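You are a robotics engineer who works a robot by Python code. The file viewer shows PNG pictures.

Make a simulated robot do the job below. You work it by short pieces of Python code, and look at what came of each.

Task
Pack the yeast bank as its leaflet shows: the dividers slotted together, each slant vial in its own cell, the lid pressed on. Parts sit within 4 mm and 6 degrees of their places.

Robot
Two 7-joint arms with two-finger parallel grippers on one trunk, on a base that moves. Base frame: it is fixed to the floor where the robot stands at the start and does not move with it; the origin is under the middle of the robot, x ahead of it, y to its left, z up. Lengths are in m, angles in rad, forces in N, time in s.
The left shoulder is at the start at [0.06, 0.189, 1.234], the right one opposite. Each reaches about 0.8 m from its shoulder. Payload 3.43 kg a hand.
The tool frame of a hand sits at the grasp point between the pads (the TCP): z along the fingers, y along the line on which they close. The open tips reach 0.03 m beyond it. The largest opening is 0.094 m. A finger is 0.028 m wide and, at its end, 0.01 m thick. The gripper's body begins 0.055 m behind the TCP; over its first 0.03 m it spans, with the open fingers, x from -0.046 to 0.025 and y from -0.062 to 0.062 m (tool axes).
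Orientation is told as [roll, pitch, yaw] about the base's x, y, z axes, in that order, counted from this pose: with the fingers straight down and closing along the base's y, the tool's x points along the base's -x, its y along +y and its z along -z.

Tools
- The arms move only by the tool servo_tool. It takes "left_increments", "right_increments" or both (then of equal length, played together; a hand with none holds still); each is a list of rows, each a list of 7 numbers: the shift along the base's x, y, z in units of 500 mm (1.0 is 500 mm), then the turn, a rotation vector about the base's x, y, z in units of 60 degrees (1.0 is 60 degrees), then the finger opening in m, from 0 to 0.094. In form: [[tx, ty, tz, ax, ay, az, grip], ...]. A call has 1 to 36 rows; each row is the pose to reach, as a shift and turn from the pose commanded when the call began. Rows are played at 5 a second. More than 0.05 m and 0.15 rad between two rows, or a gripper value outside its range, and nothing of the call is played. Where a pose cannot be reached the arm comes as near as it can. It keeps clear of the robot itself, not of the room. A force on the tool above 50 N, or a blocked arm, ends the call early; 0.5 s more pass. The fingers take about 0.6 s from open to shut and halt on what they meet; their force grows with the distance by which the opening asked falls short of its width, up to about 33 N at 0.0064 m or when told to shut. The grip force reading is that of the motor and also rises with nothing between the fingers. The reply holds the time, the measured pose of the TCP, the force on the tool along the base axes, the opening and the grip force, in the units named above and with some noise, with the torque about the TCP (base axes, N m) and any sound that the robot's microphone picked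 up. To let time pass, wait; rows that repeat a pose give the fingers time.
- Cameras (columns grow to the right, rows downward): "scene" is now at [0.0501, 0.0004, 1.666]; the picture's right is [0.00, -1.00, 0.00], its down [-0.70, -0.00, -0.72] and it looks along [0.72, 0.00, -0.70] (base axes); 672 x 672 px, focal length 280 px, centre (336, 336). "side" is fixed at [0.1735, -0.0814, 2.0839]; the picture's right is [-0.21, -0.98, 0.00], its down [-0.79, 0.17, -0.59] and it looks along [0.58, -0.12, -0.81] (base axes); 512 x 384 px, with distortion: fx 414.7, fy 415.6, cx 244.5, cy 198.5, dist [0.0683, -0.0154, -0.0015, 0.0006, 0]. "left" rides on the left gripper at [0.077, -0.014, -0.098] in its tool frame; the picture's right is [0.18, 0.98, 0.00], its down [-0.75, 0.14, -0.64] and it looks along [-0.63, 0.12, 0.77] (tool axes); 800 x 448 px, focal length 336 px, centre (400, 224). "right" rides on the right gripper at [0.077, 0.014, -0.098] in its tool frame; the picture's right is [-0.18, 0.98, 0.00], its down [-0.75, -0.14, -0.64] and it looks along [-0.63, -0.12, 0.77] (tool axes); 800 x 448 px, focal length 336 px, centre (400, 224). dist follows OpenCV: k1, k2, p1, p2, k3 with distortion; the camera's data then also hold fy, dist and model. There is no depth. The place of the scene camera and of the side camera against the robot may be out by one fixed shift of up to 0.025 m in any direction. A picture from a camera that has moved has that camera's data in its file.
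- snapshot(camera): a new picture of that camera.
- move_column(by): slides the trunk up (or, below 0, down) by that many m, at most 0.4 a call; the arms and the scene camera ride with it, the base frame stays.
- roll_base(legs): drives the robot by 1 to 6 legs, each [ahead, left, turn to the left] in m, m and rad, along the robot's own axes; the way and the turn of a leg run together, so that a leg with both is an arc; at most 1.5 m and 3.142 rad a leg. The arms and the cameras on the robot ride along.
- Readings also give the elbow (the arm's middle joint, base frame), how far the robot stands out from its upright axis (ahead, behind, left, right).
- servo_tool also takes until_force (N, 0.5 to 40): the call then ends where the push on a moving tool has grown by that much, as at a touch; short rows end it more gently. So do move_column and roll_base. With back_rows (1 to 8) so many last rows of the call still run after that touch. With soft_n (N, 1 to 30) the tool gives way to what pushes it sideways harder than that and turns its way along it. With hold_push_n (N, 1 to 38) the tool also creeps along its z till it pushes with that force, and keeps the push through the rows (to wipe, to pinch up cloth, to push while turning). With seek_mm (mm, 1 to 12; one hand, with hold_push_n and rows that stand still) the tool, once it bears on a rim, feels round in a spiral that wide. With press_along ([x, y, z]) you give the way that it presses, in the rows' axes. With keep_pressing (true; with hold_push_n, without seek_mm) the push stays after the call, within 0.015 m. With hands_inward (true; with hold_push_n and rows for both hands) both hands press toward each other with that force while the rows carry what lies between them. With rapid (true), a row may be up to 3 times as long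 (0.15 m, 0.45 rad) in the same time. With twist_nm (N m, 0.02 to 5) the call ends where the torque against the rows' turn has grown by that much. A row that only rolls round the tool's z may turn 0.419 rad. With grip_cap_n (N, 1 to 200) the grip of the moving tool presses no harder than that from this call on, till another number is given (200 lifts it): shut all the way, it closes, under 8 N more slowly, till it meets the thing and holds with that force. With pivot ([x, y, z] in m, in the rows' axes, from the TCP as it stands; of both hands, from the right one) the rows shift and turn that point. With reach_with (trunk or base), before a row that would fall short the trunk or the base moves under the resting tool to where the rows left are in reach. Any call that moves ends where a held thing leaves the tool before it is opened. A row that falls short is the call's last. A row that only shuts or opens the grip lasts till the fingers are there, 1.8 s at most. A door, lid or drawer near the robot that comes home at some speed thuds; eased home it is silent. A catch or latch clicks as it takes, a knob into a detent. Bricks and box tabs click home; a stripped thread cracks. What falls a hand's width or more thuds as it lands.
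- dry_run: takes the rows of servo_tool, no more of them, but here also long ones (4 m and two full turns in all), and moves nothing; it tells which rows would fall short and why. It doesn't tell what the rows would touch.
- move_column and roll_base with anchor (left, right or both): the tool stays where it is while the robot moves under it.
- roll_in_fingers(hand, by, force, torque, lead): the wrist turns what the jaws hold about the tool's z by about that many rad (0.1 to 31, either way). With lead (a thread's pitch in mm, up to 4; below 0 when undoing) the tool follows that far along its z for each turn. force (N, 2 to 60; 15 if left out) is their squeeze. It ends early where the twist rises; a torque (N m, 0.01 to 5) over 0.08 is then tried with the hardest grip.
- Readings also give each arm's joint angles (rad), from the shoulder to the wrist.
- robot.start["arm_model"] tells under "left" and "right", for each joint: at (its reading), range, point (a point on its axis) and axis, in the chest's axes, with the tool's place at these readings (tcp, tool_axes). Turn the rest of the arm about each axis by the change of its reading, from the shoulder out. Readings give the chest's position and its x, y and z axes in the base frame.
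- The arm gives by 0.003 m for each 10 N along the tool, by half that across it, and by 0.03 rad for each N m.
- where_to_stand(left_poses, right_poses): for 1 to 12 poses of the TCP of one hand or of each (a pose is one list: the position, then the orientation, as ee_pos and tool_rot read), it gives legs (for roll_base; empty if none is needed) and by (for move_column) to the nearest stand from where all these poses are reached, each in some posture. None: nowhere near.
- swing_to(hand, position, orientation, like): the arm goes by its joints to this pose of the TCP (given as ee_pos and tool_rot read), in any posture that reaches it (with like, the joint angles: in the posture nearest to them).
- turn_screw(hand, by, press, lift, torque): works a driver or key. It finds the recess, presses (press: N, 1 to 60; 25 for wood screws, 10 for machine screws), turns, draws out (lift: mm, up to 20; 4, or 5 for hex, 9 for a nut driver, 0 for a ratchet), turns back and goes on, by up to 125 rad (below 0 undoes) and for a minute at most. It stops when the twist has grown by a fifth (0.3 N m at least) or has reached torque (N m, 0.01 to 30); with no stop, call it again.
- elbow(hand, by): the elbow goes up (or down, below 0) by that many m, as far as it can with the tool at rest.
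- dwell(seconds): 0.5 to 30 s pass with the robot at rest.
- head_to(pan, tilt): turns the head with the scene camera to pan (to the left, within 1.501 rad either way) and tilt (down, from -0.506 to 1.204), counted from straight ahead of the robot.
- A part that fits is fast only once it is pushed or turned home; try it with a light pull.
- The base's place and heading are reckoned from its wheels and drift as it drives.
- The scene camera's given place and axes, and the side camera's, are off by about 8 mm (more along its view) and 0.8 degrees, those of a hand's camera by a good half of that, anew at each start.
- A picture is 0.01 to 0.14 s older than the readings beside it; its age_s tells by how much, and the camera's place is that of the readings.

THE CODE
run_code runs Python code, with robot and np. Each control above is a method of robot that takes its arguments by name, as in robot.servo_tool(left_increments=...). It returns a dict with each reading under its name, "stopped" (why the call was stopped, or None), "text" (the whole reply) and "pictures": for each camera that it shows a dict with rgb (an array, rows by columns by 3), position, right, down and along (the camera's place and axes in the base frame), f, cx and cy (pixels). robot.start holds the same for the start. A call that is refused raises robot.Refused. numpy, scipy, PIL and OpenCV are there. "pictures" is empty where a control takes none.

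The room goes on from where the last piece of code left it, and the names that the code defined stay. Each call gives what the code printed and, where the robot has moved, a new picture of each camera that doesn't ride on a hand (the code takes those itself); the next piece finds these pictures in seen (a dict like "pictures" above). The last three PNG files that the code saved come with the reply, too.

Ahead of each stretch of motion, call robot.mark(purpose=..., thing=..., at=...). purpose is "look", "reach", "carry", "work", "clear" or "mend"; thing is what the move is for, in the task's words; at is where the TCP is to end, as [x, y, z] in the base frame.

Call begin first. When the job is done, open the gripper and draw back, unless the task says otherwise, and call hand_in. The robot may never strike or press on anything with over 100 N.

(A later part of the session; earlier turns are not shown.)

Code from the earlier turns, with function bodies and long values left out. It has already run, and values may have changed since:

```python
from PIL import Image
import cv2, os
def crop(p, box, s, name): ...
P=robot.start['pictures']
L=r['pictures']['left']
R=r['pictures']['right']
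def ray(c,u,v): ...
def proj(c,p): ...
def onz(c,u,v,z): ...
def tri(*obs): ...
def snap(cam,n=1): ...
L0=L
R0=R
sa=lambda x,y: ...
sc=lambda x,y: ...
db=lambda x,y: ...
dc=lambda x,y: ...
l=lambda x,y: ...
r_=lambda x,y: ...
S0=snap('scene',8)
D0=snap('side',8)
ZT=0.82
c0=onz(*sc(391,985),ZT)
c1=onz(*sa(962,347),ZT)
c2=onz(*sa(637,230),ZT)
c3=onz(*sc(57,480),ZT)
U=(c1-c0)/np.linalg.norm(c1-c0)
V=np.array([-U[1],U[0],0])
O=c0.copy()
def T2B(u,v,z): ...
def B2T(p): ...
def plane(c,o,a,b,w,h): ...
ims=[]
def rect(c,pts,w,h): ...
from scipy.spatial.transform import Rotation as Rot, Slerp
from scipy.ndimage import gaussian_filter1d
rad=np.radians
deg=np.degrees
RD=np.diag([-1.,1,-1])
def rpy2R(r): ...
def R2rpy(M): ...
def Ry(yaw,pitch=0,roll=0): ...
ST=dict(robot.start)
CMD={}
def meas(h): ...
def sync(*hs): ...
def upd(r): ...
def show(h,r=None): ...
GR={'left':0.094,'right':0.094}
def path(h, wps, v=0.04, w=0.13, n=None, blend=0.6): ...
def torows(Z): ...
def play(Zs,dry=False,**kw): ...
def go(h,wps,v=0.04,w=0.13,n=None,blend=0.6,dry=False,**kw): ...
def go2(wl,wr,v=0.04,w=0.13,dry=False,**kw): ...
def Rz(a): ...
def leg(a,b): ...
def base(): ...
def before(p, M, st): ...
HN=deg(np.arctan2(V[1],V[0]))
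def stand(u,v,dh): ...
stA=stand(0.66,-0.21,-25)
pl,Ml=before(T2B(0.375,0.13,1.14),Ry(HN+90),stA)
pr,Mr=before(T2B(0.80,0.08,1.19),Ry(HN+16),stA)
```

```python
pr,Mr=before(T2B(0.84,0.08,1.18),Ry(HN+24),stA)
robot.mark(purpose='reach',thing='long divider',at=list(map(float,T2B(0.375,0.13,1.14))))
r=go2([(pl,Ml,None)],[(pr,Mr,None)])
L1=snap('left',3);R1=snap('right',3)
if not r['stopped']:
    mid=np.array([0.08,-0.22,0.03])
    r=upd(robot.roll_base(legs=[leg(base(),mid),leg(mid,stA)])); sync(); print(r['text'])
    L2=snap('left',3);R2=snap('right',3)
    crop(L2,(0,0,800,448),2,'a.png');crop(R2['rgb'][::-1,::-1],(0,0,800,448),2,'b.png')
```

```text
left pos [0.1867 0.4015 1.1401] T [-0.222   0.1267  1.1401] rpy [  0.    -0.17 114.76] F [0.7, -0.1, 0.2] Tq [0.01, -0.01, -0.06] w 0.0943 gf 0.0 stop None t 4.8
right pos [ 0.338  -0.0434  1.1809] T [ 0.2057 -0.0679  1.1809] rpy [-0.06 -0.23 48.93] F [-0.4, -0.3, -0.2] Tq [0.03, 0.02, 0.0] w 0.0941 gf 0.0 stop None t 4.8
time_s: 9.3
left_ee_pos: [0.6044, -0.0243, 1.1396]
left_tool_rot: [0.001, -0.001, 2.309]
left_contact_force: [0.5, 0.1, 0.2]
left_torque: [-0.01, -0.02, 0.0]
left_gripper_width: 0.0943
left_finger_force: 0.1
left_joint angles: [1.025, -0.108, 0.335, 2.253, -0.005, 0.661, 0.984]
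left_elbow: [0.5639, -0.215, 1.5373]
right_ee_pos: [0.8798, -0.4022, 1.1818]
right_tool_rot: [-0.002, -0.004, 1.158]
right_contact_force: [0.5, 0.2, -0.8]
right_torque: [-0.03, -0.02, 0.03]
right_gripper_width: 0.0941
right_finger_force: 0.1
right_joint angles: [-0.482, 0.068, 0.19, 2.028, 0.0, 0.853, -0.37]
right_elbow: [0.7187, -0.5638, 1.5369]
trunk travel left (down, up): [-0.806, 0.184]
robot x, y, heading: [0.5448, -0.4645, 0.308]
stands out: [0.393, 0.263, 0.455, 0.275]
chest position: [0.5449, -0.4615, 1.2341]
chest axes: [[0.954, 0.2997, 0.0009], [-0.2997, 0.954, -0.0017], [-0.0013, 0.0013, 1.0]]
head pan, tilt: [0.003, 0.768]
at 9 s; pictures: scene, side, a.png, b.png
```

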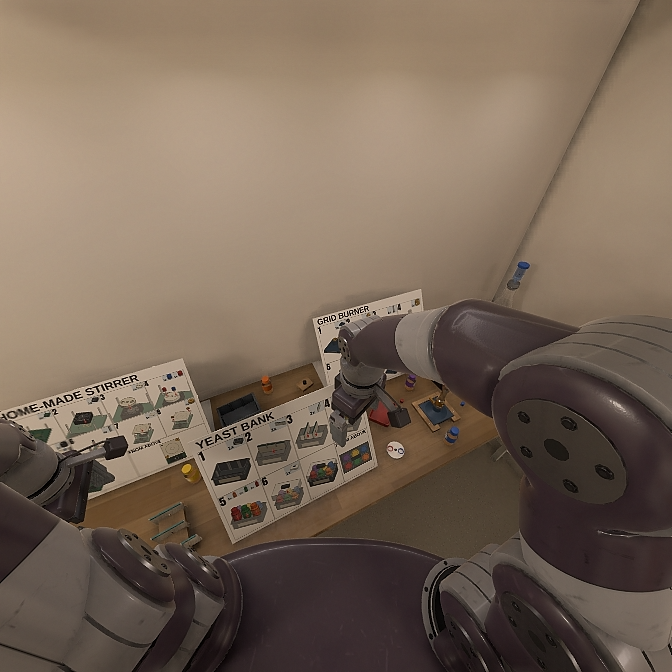

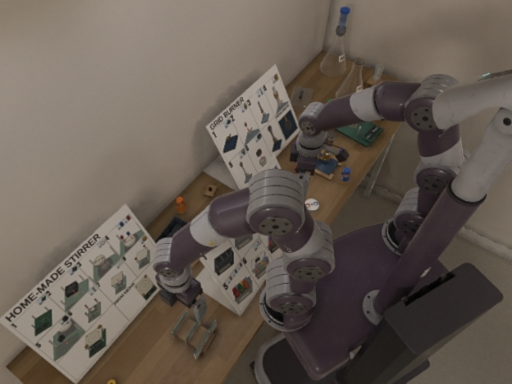

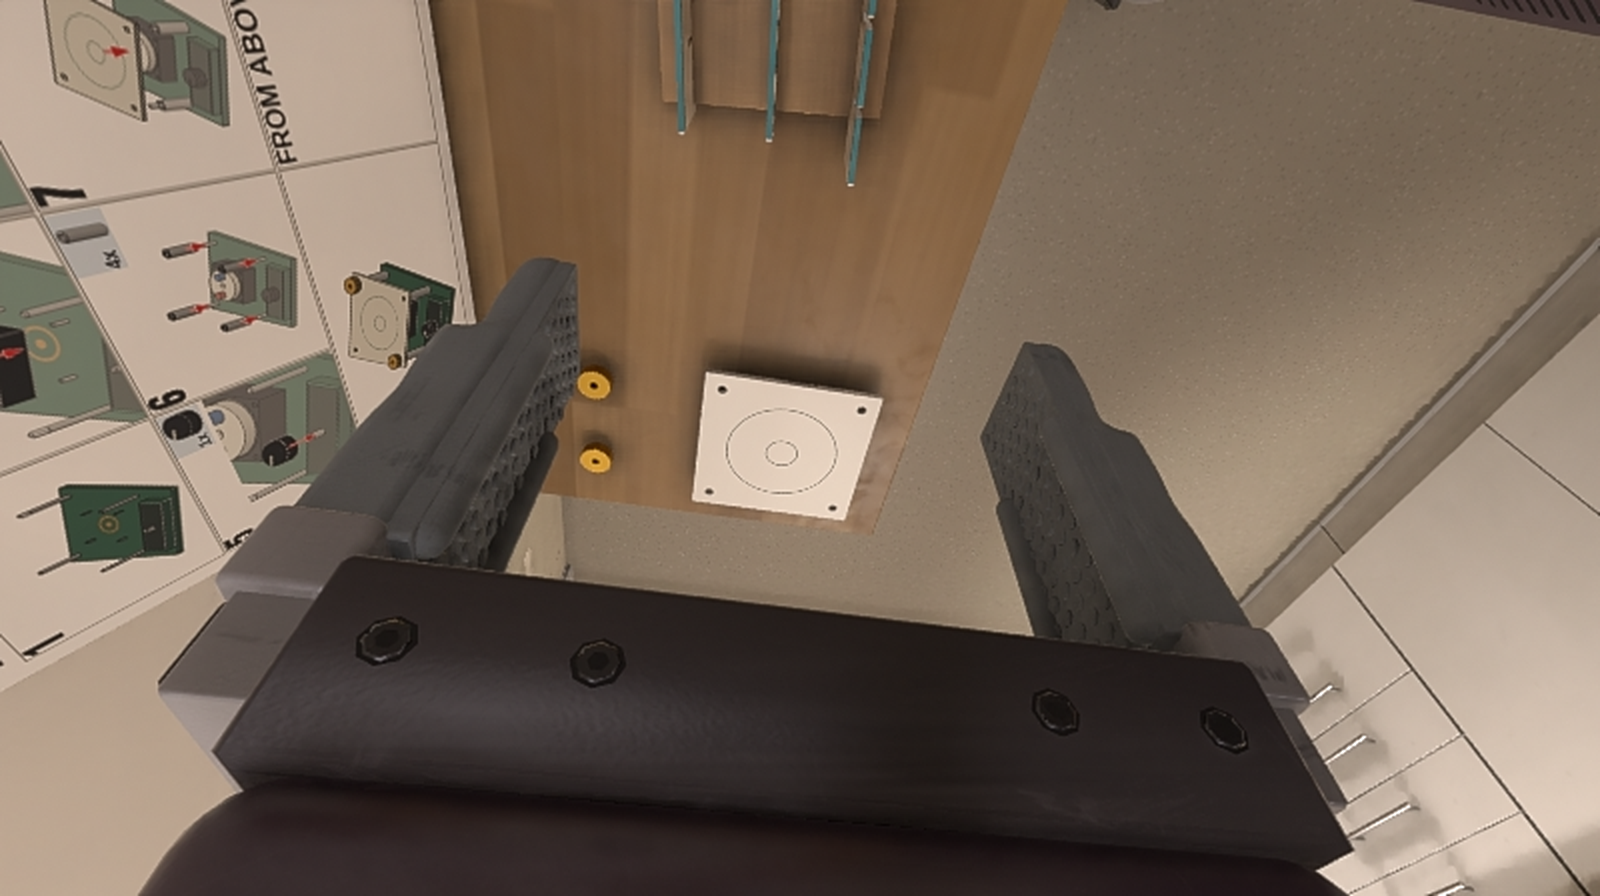

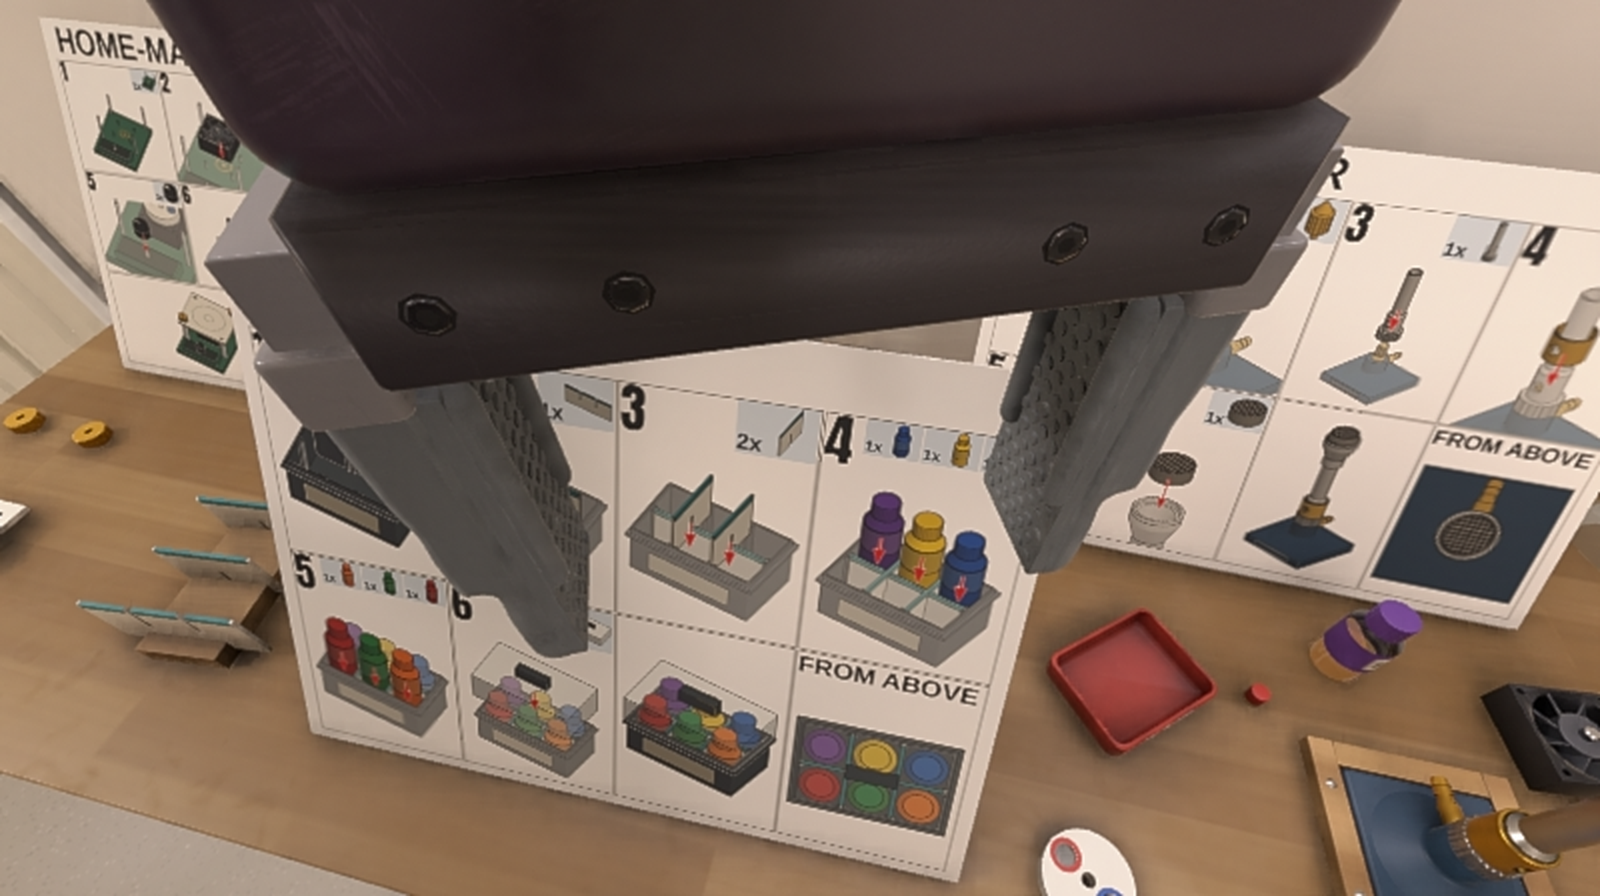

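```python
S2=snap('scene',4);D2=snap('side',4)
R2=snap('right',8);L2=snap('left',8)
crop(R2['rgb'][::-1,::-1],(150,180,520,440),4.5,'a.png')
def zoom(p,box,s,name=None,pts=(),grid=10,gain=1.0,lines=()):
    x0,y0,x1,y1=box
    im=Image.fromarray(p['rgb']).crop(box); im=np.array(im.resize((int(im.width*s),int(im.height*s)),Image.BICUBIC))
    if gain!=1: im=(255*(im/255.)**(1/gain)).astype(np.uint8)
    im=im.copy()
    for x in range(-(-x0//grid)*grid,x1,grid):
        cv2.line(im,(int((x-x0)*s),0),(int((x-x0)*s),7),(255,255,0)); cv2.putText(im,str(x),(int((x-x0)*s)-12,20),0,.38,(255,255,0))
    for y in range(-(-y0//grid)*grid,y1,grid):
        cv2.line(im,(0,int((y-y0)*s)),(7,int((y-y0)*s)),(255,255,0)); cv2.putText(im,str(y),(9,int((y-y0)*s)+4),0,.38,(255,255,0))
    for q in pts: cv2.drawMarker(im,(int((q[0]-x0)*s),int((q[1]-y0)*s)),(255,0,255),cv2.MARKER_CROSS,9,1)
    for a,b,*col in lines: cv2.line(im,(int((a[0]-x0)*s),int((a[1]-y0)*s)),(int((b[0]-x0)*s),int((b[1]-y0)*s)),col[0] if col else (0,255,0),1,cv2.LINE_AA)
    if name: Image.fromarray(im).save(name)
    return im
zoom(R2,(650,105,780,210),10,'b.png');zoom(L2,(320,0,460,105),10,'c.png')
rr=lambda x,y:(R2,800-x/2,448-y/2); ll=lambda x,y:(L2,x/2,y/2)
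for a,b in [(rr(77,603),ll(850,185)),(rr(153,549),ll(769,141)),(rr(197,498),ll(681,133)),(rr(90,431),ll(593,385)),(rr(23,417),ll(594,461)),(rr(27,512),ll(707,372))]:
    p,e=tri(a,b);print(B2T(p),e)
```

```text
[0.332  0.1045 0.8632] [0.0015, 0.0015]
[0.3469 0.1515 0.8627] [0.0013, 0.0013]
[0.3428 0.1971 0.8626] [0.0007, 0.0007]
[0.1422 0.2577 0.823 ] [0.001, 0.001]
[0.063  0.2597 0.8206] [0.0012, 0.0012]
[0.167  0.174  0.8211] [0.0009, 0.0009]
at 9 s; pictures: a.png, b.png, c.png
```

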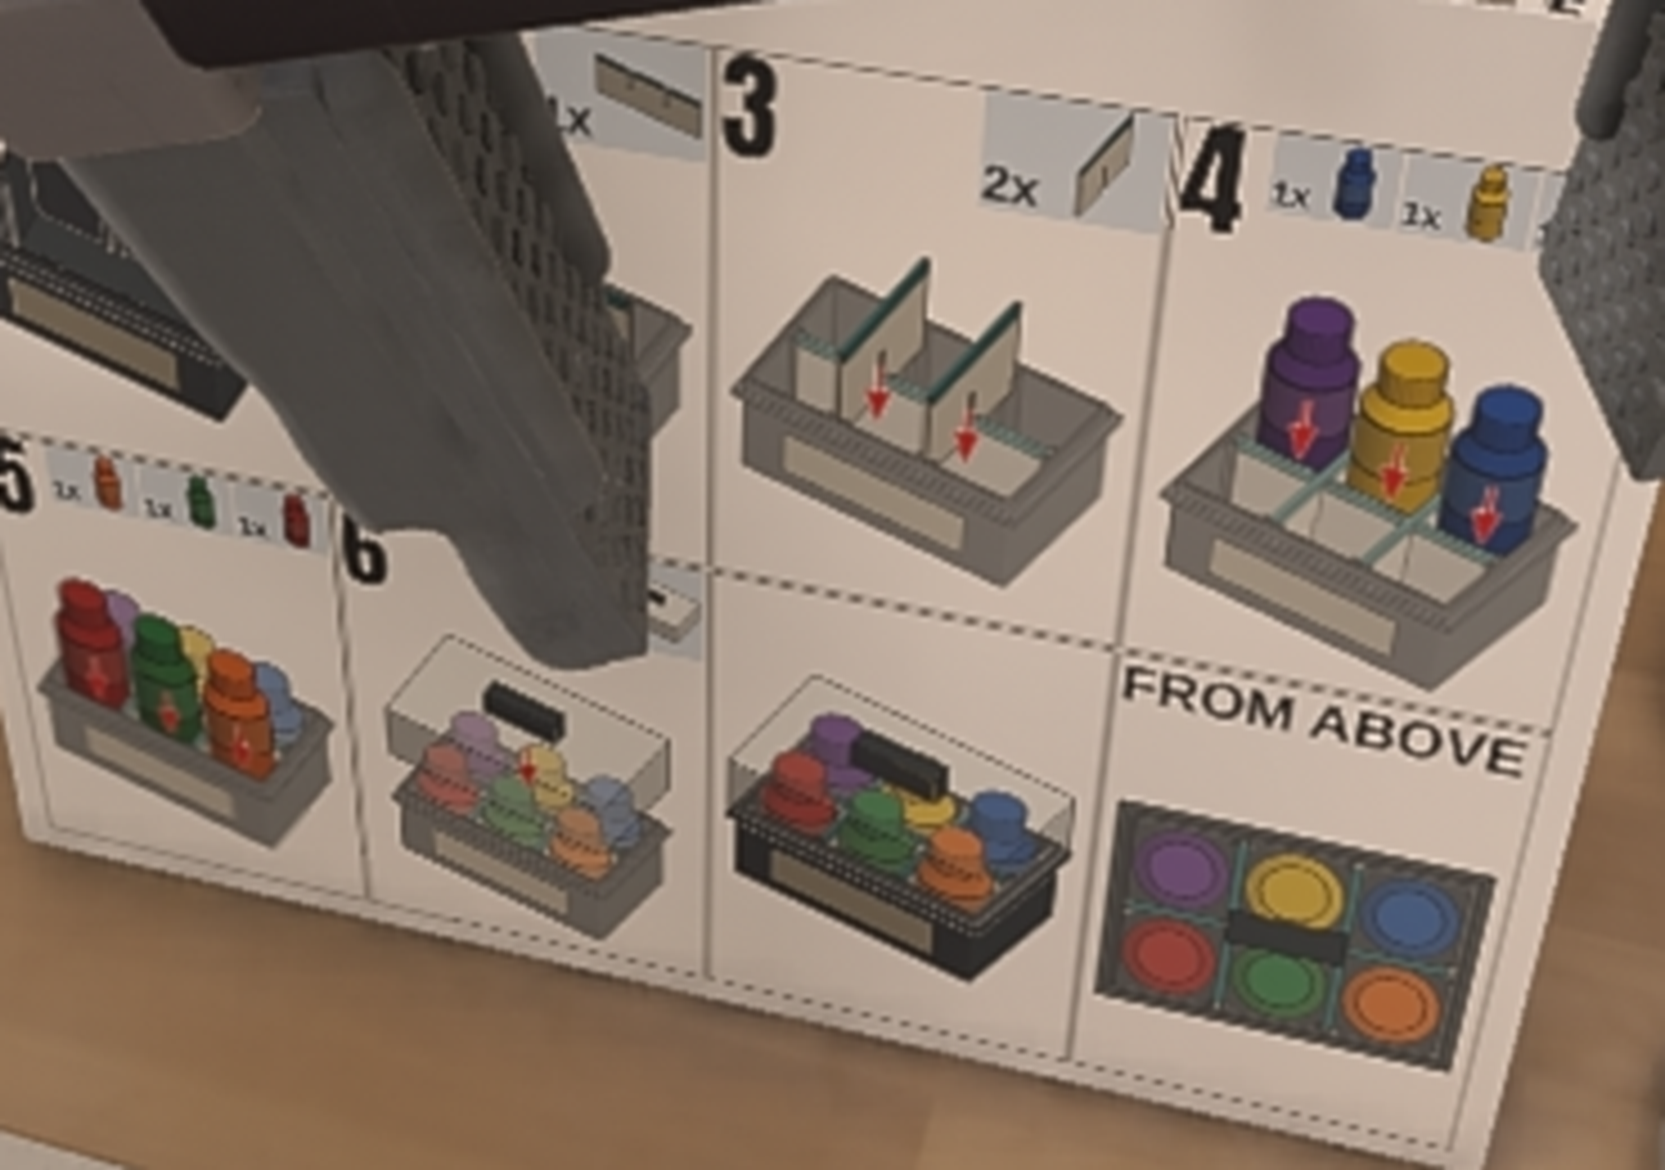

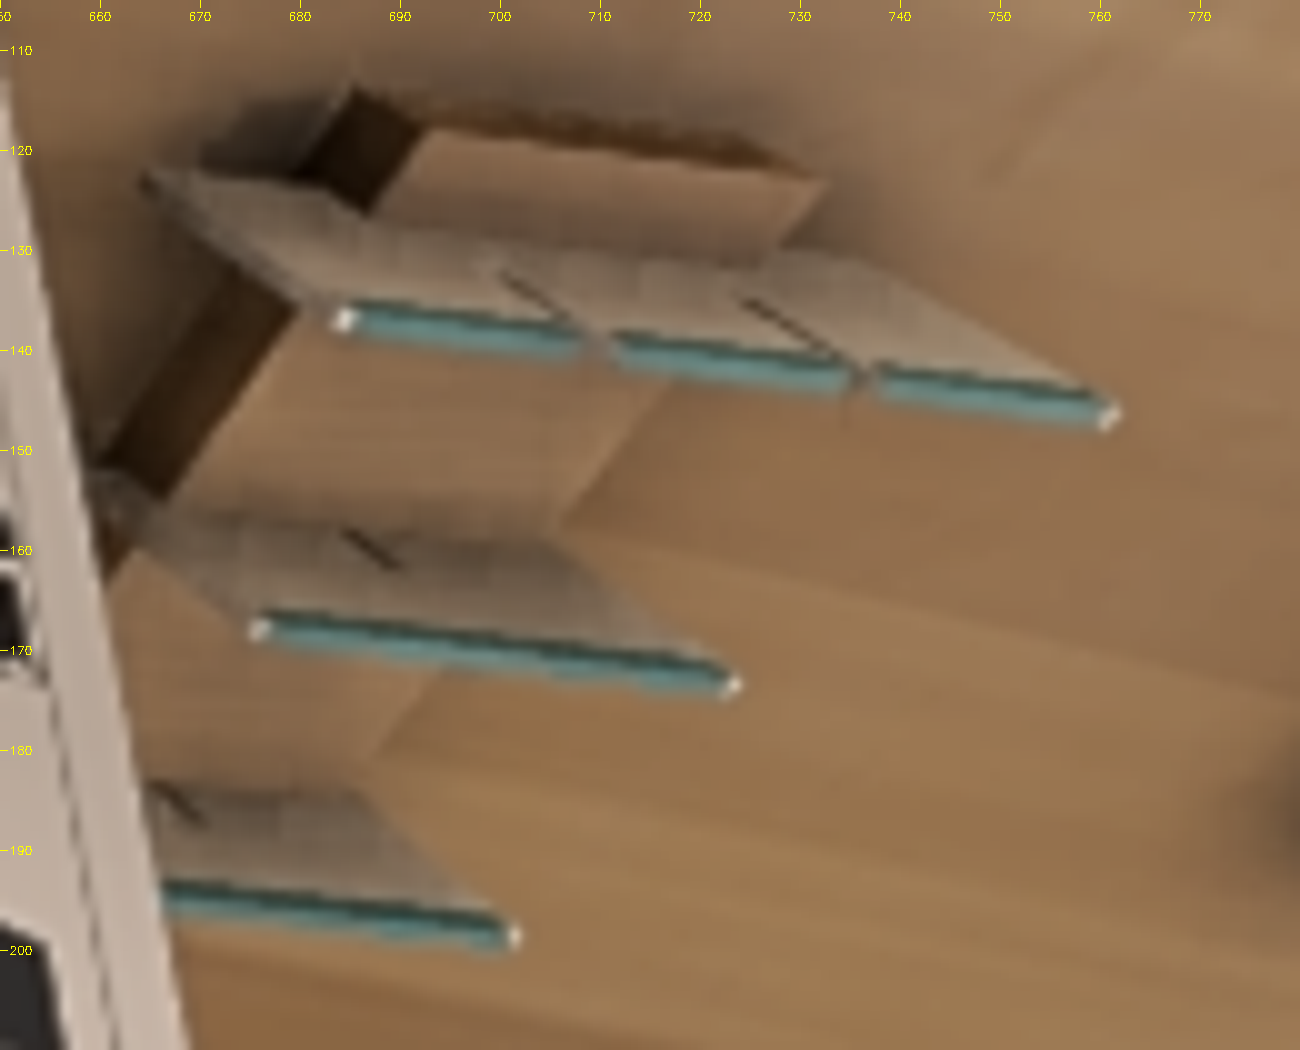

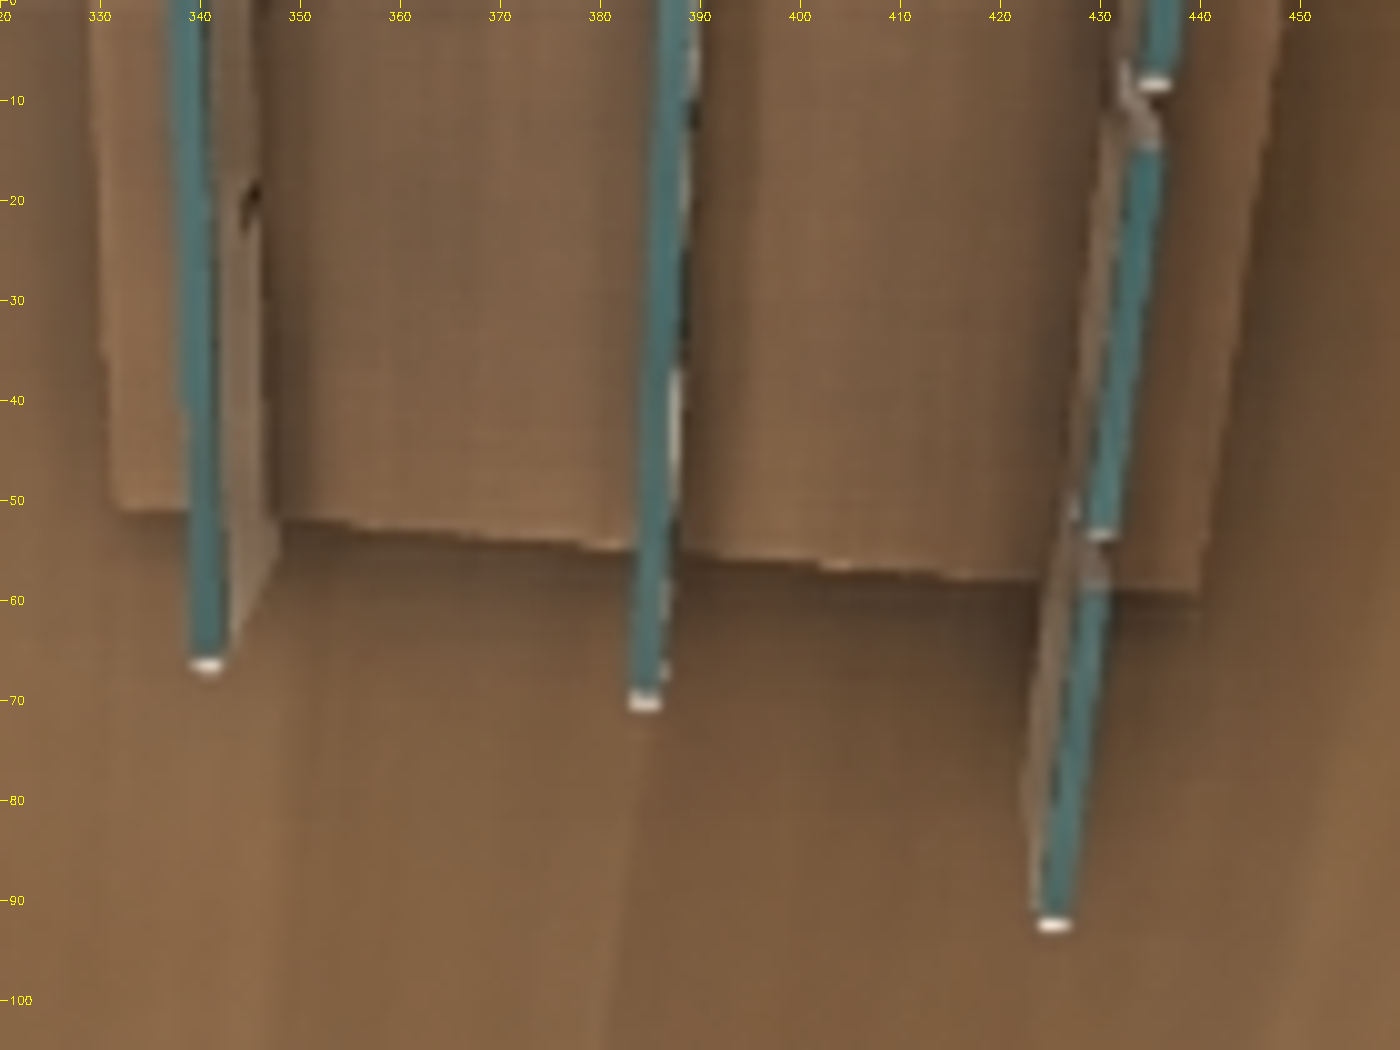

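```python
for n,uv in [('long R',(684.3,136.8)),('slot',(709.7,139.9)),('slot',(736.3,143.2)),('long L',(761,146.6)),('s1 R',(675.8,168)),('s1 L',(723.4,173.5)),('s2 L',(701.5,198.7))]:
    print(n,B2T(onz(R2,*uv,0.863)))
for uv in [(425.3,92.7),(429.7,56.3),(435.2,11.6),(384.4,70.4),(387.3,0),(340.6,66.6),(338.3,0)]: print(B2T(onz(L2,*uv,0.863)))
print('leaf bl',B2T(onz(*rr(311,733),0.817)),'br',B2T(onz(*rr(958,881),0.817)))
for a,b in [(rr(311,733),(S2,233,543.5)),(rr(958,881),(S2,377.5,466))]:
    p,e=tri(a,b);print(B2T(p),e)
zoom(S2,(60,340,330,560),5,'a.png',grid=20)
print(B2T(L2['position']),proj(S2,L2['position']))
crop(L1,(0,0,800,448),1.5,'b.png');crop(R1['rgb'][::-1,::-1],(0,0,800,448),2,'c.png')
```

```text
long R [0.4446 0.1162 0.863 ]
slot [0.4084 0.1127 0.863 ]
slot [0.3699 0.109  0.863 ]
long L [0.3332 0.106  0.863 ]
s1 R [0.4209 0.1595 0.863 ]
s1 L [0.348  0.1525 0.863 ]
s2 L [0.344  0.1971 0.863 ]
[0.3311 0.1027 0.863 ]
[0.368  0.1062 0.863 ]
[0.4073 0.1098 0.863 ]
[0.3466 0.1504 0.863 ]
[0.4088 0.1563 0.863 ]
[0.3426 0.1963 0.863 ]
[0.4011 0.2016 0.863 ]
leaf bl [0.5091 0.0728 0.817 ] br [0.9326 0.0816 0.817 ]
[0.5044 0.0756 0.8119] [0.002, 0.002]
[0.9367 0.0891 0.7833] [0.0025, 0.0025]
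[0.4517 0.1512 1.2396] [118.4519 451.297 ]
at 9 s; pictures: a.png, b.png, c.png
```

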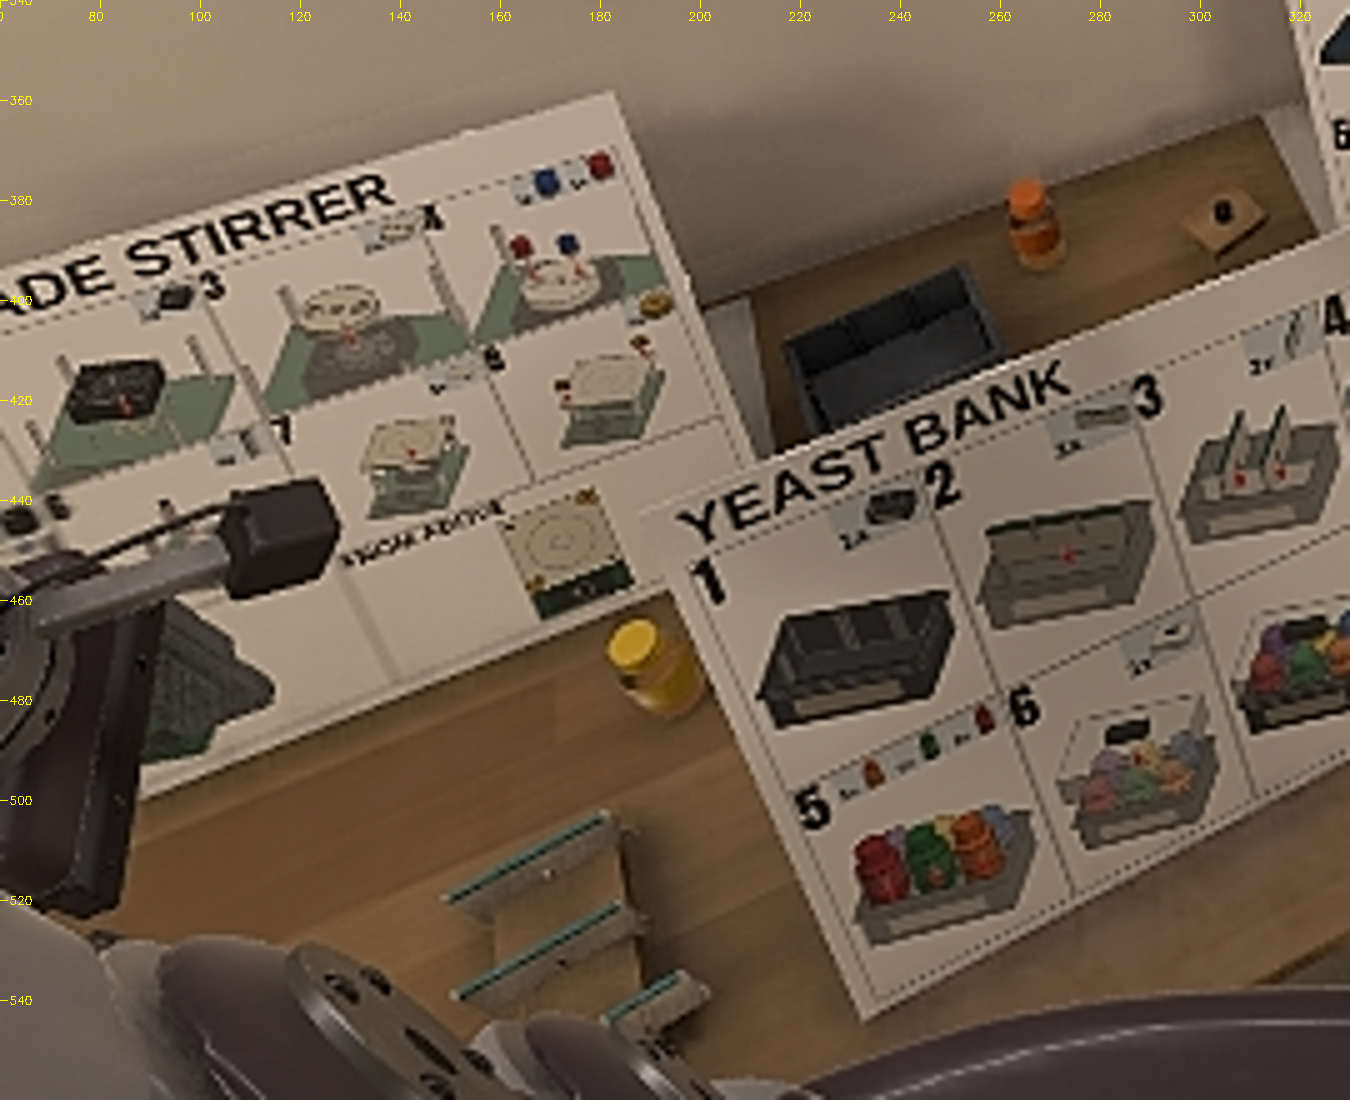

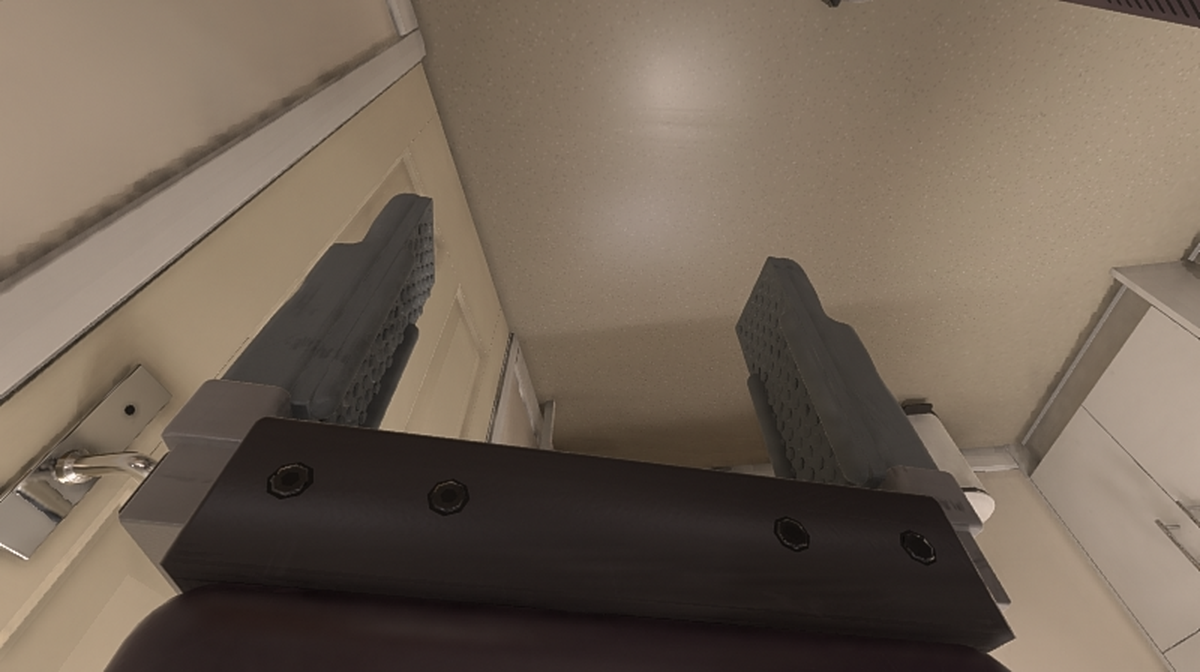

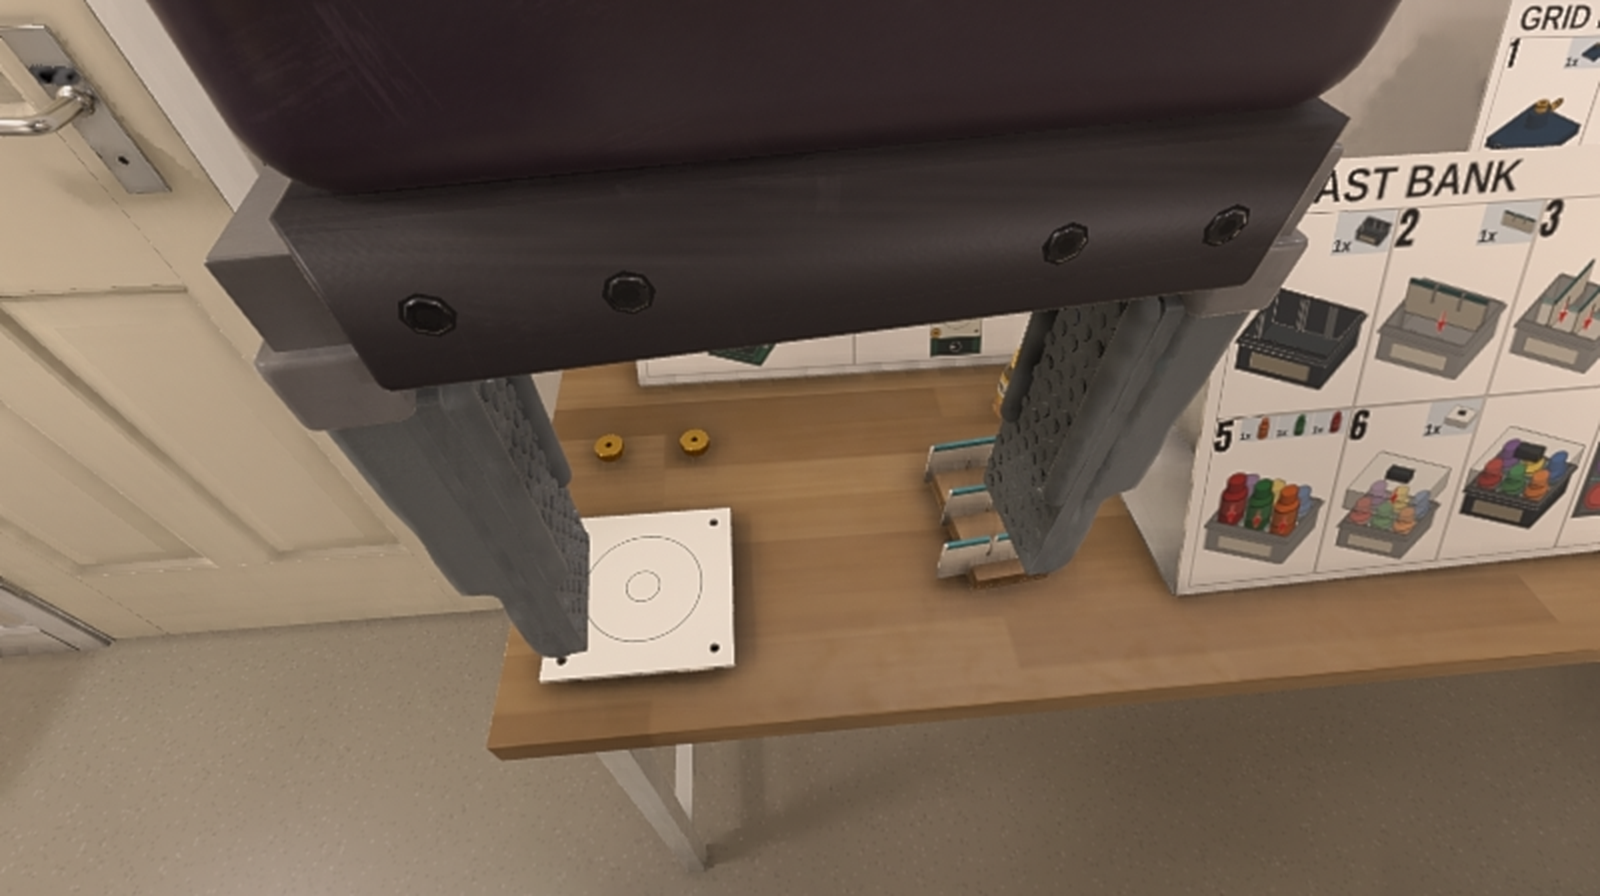

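```python
VIEWS={'left':[], 'right':[]}
def view(h,tag,n=4):
    p=snap(h,n); p['tcp'],p['R']=meas(h); p['w']=ST[h+'_gripper_width']; p['tag']=tag; p['base']=base(); p['h']=h; p['q']=np.array(ST[h+'_joint angles']); p['cmd']=CMD[h]; VIEWS[h].append(p); return p
L2=view('left','A0');R2=view('right','A0')
for c in (L2,R2): print(c['R'].T@(c['position']-c['tcp']), c['R'].T@c['right'],c['R'].T@c['down'],c['R'].T@c['along'])
yawD=HN+90+5.3
robot.mark(purpose='reach',thing='long divider',at=list(map(float,T2B(0.388,0.109,0.88))))
r=go('left',[(T2B(0.386,0.109,0.88),Ry(yawD),0.03)],dry=True)
if 'every row' in r['text']:
    go('left',[(T2B(0.382,0.118,1.02),Ry(yawD),0.07)]); L3=view('left','A1')
    zoom(L3,(0,0,800,448),2,'a.png',grid=50)
    R3=view('right','A1');crop(R3['rgb'][::-1,::-1],(0,0,400,448),2,'b.png')
```

```text
[ 0.0771 -0.0132 -0.1001] [0.1835 0.983  0.0014] [-0.7536  0.1415 -0.642 ] [-0.6313  0.1168  0.7667]
[ 0.0769  0.0162 -0.0974] [-0.1849  0.9827  0.0028] [-0.7543 -0.1401 -0.6414] [-0.6299 -0.1207  0.7672]
dry {'left': 9} every row is in reach
left pos [ 0.5986 -0.0443  1.0218] T [0.385  0.1213 1.0218] rpy [ -0.11   0.23 138.48] F [0.1, -0.3, 0.6] Tq [0.02, -0.01, 0.0] w 0.0691 gf 0.0 stop None t 11.2
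at 11 s; pictures: scene, side, a.png, b.png
```

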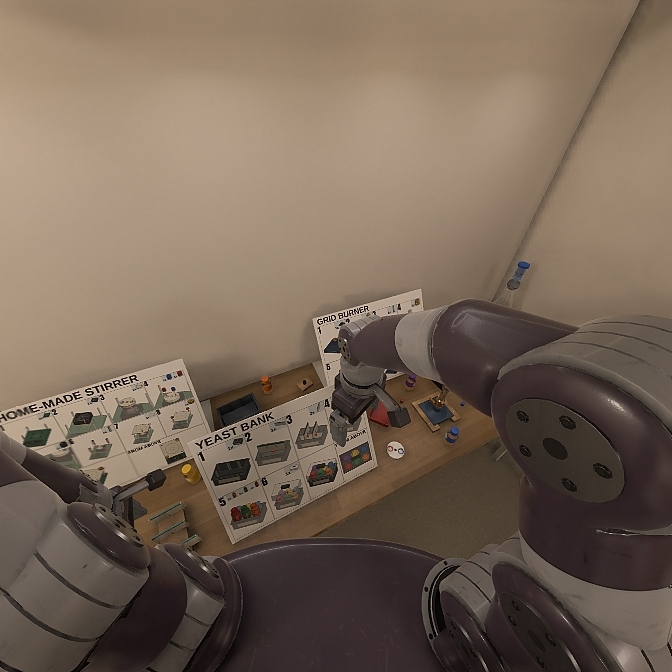

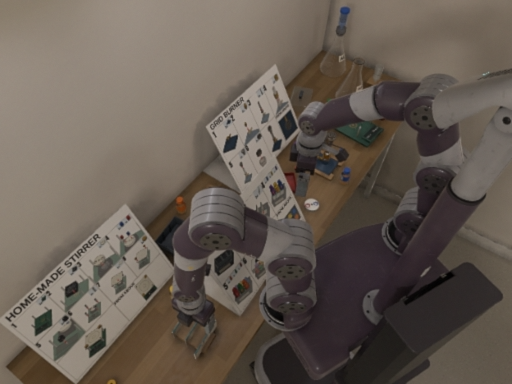

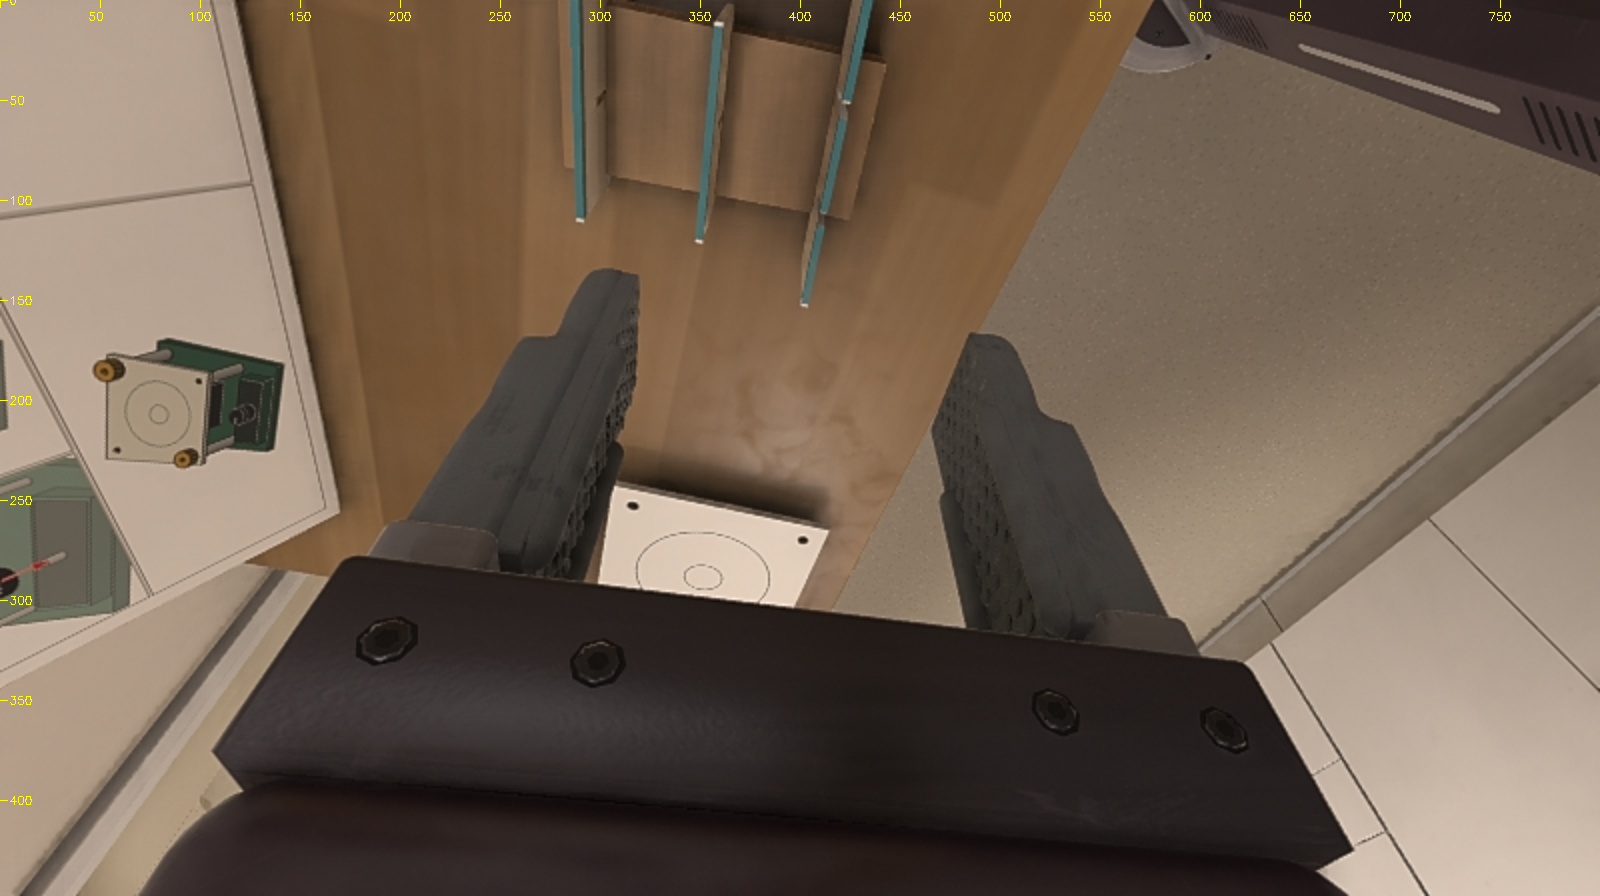

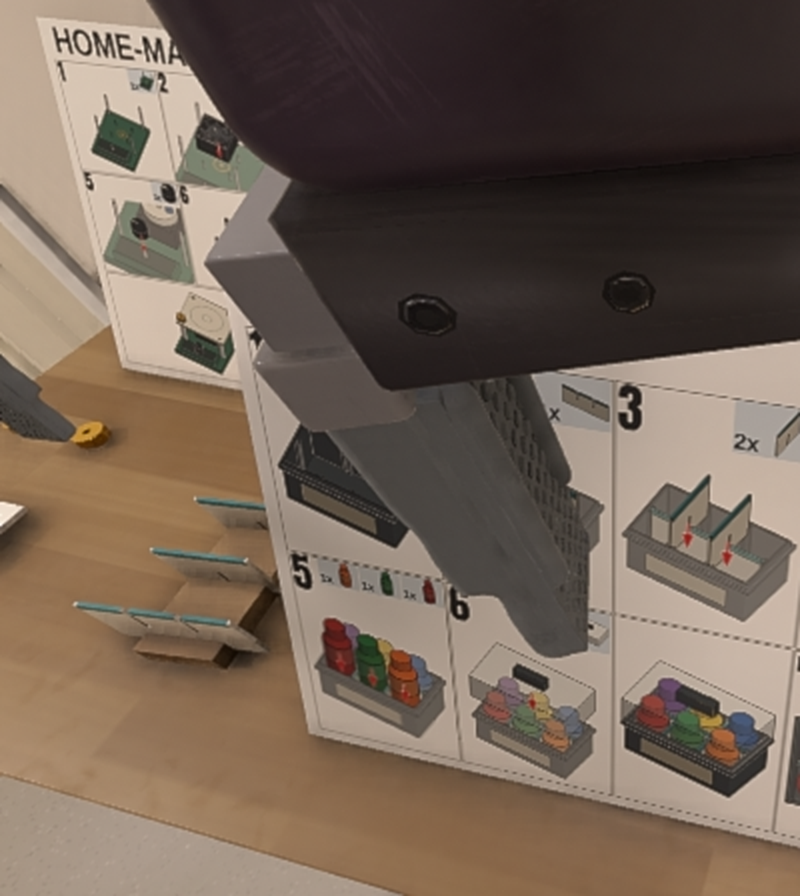

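```python
for c in (L2,L3,R2,R3): print(c['tag'],c['position'],c['along'],c['R'].T@(c['position']-c['tcp']), c['R'].T@c['right'],c['R'].T@c['along'],c['tcp'],c['cmd'][0])
print(ST['text'])
a=zoom(L2,(250,120,330,230),7);b=zoom(L2,(460,160,540,270),7);c_=zoom(L3,(270,120,350,230),7);d=zoom(L3,(440,160,520,270),7)
Image.fromarray(np.vstack([np.hstack([a,b]),np.hstack([c_,d])])).save('a.png')
zoom(L3,(270,0,450,165),8,'b.png')
```

```text
A0 [ 0.6662 -0.0724  1.2396] [-0.5123  0.3884 -0.766 ] [ 0.0771 -0.0132 -0.1001] [0.1835 0.983  0.0014] [-0.6313  0.1168  0.7667] [ 0.6044 -0.0243  1.1396] [ 0.6044 -0.0243  1.1396]
A1 [ 0.6661 -0.085   1.1199] [-0.5495  0.3305 -0.7673] [ 0.0779 -0.0145 -0.0978] [ 0.1822  0.9833 -0.0011] [-0.6336  0.1183  0.7645] [ 0.5986 -0.0443  1.0218] [ 0.5942 -0.0444  1.02  ]
A0 [ 0.8338 -0.4664  1.2789] [ 0.3659  0.5308 -0.7644] [ 0.0769  0.0162 -0.0974] [-0.1849  0.9827  0.0028] [-0.6299 -0.1207  0.7672] [ 0.8798 -0.4022  1.1818] [ 0.8798 -0.4022  1.1818]
A1 [ 0.8367 -0.4664  1.2776] [ 0.3643  0.5294 -0.7662] [ 0.0747  0.0142 -0.0976] [-0.1871  0.9823  0.0018] [-0.6295 -0.1213  0.7675] [ 0.8797 -0.4035  1.1801] [ 0.8798 -0.4022  1.1818]
time_s: 11.2
left_ee_pos: [0.5986, -0.0443, 1.0218]
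left_tool_rot: [-0.002, 0.004, 2.417]
left_contact_force: [0.1, -0.3, 0.6]
left_torque: [0.02, -0.01, 0.0]
left_gripper_width: 0.0691
left_finger_force: 0.0
left_joint angles: [1.042, 0.105, 0.609, 2.262, 0.014, 0.164, 1.056]
left_elbow: [0.5824, -0.1228, 1.4875]
right_ee_pos: [0.8797, -0.4035, 1.1801]
right_tool_rot: [0.0, -0.002, 1.158]
right_contact_force: [-0.4, -0.1, 0.2]
right_torque: [-0.01, 0.0, -0.01]
right_gripper_width: 0.0941
right_finger_force: 0.0
right_joint angles: [-0.482, 0.068, 0.19, 2.028, 0.0, 0.852, -0.368]
right_elbow: [0.7187, -0.5638, 1.5369]
left joints allow a turn about the tool's z of: [4.014, -1.92]
trunk travel left (down, up): [-0.806, 0.184]
robot x, y, heading: [0.5447, -0.4645, 0.308]
stands out: [0.394, 0.263, 0.435, 0.276]
chest position: [0.5455, -0.4619, 1.2328]
chest axes: [[0.954, 0.2997, -0.0005], [-0.2997, 0.954, -0.0009], [0.0002, 0.001, 1.0]]
head pan, tilt: [0.003, 0.768]
at 11 s; pictures: a.png, b.png
```

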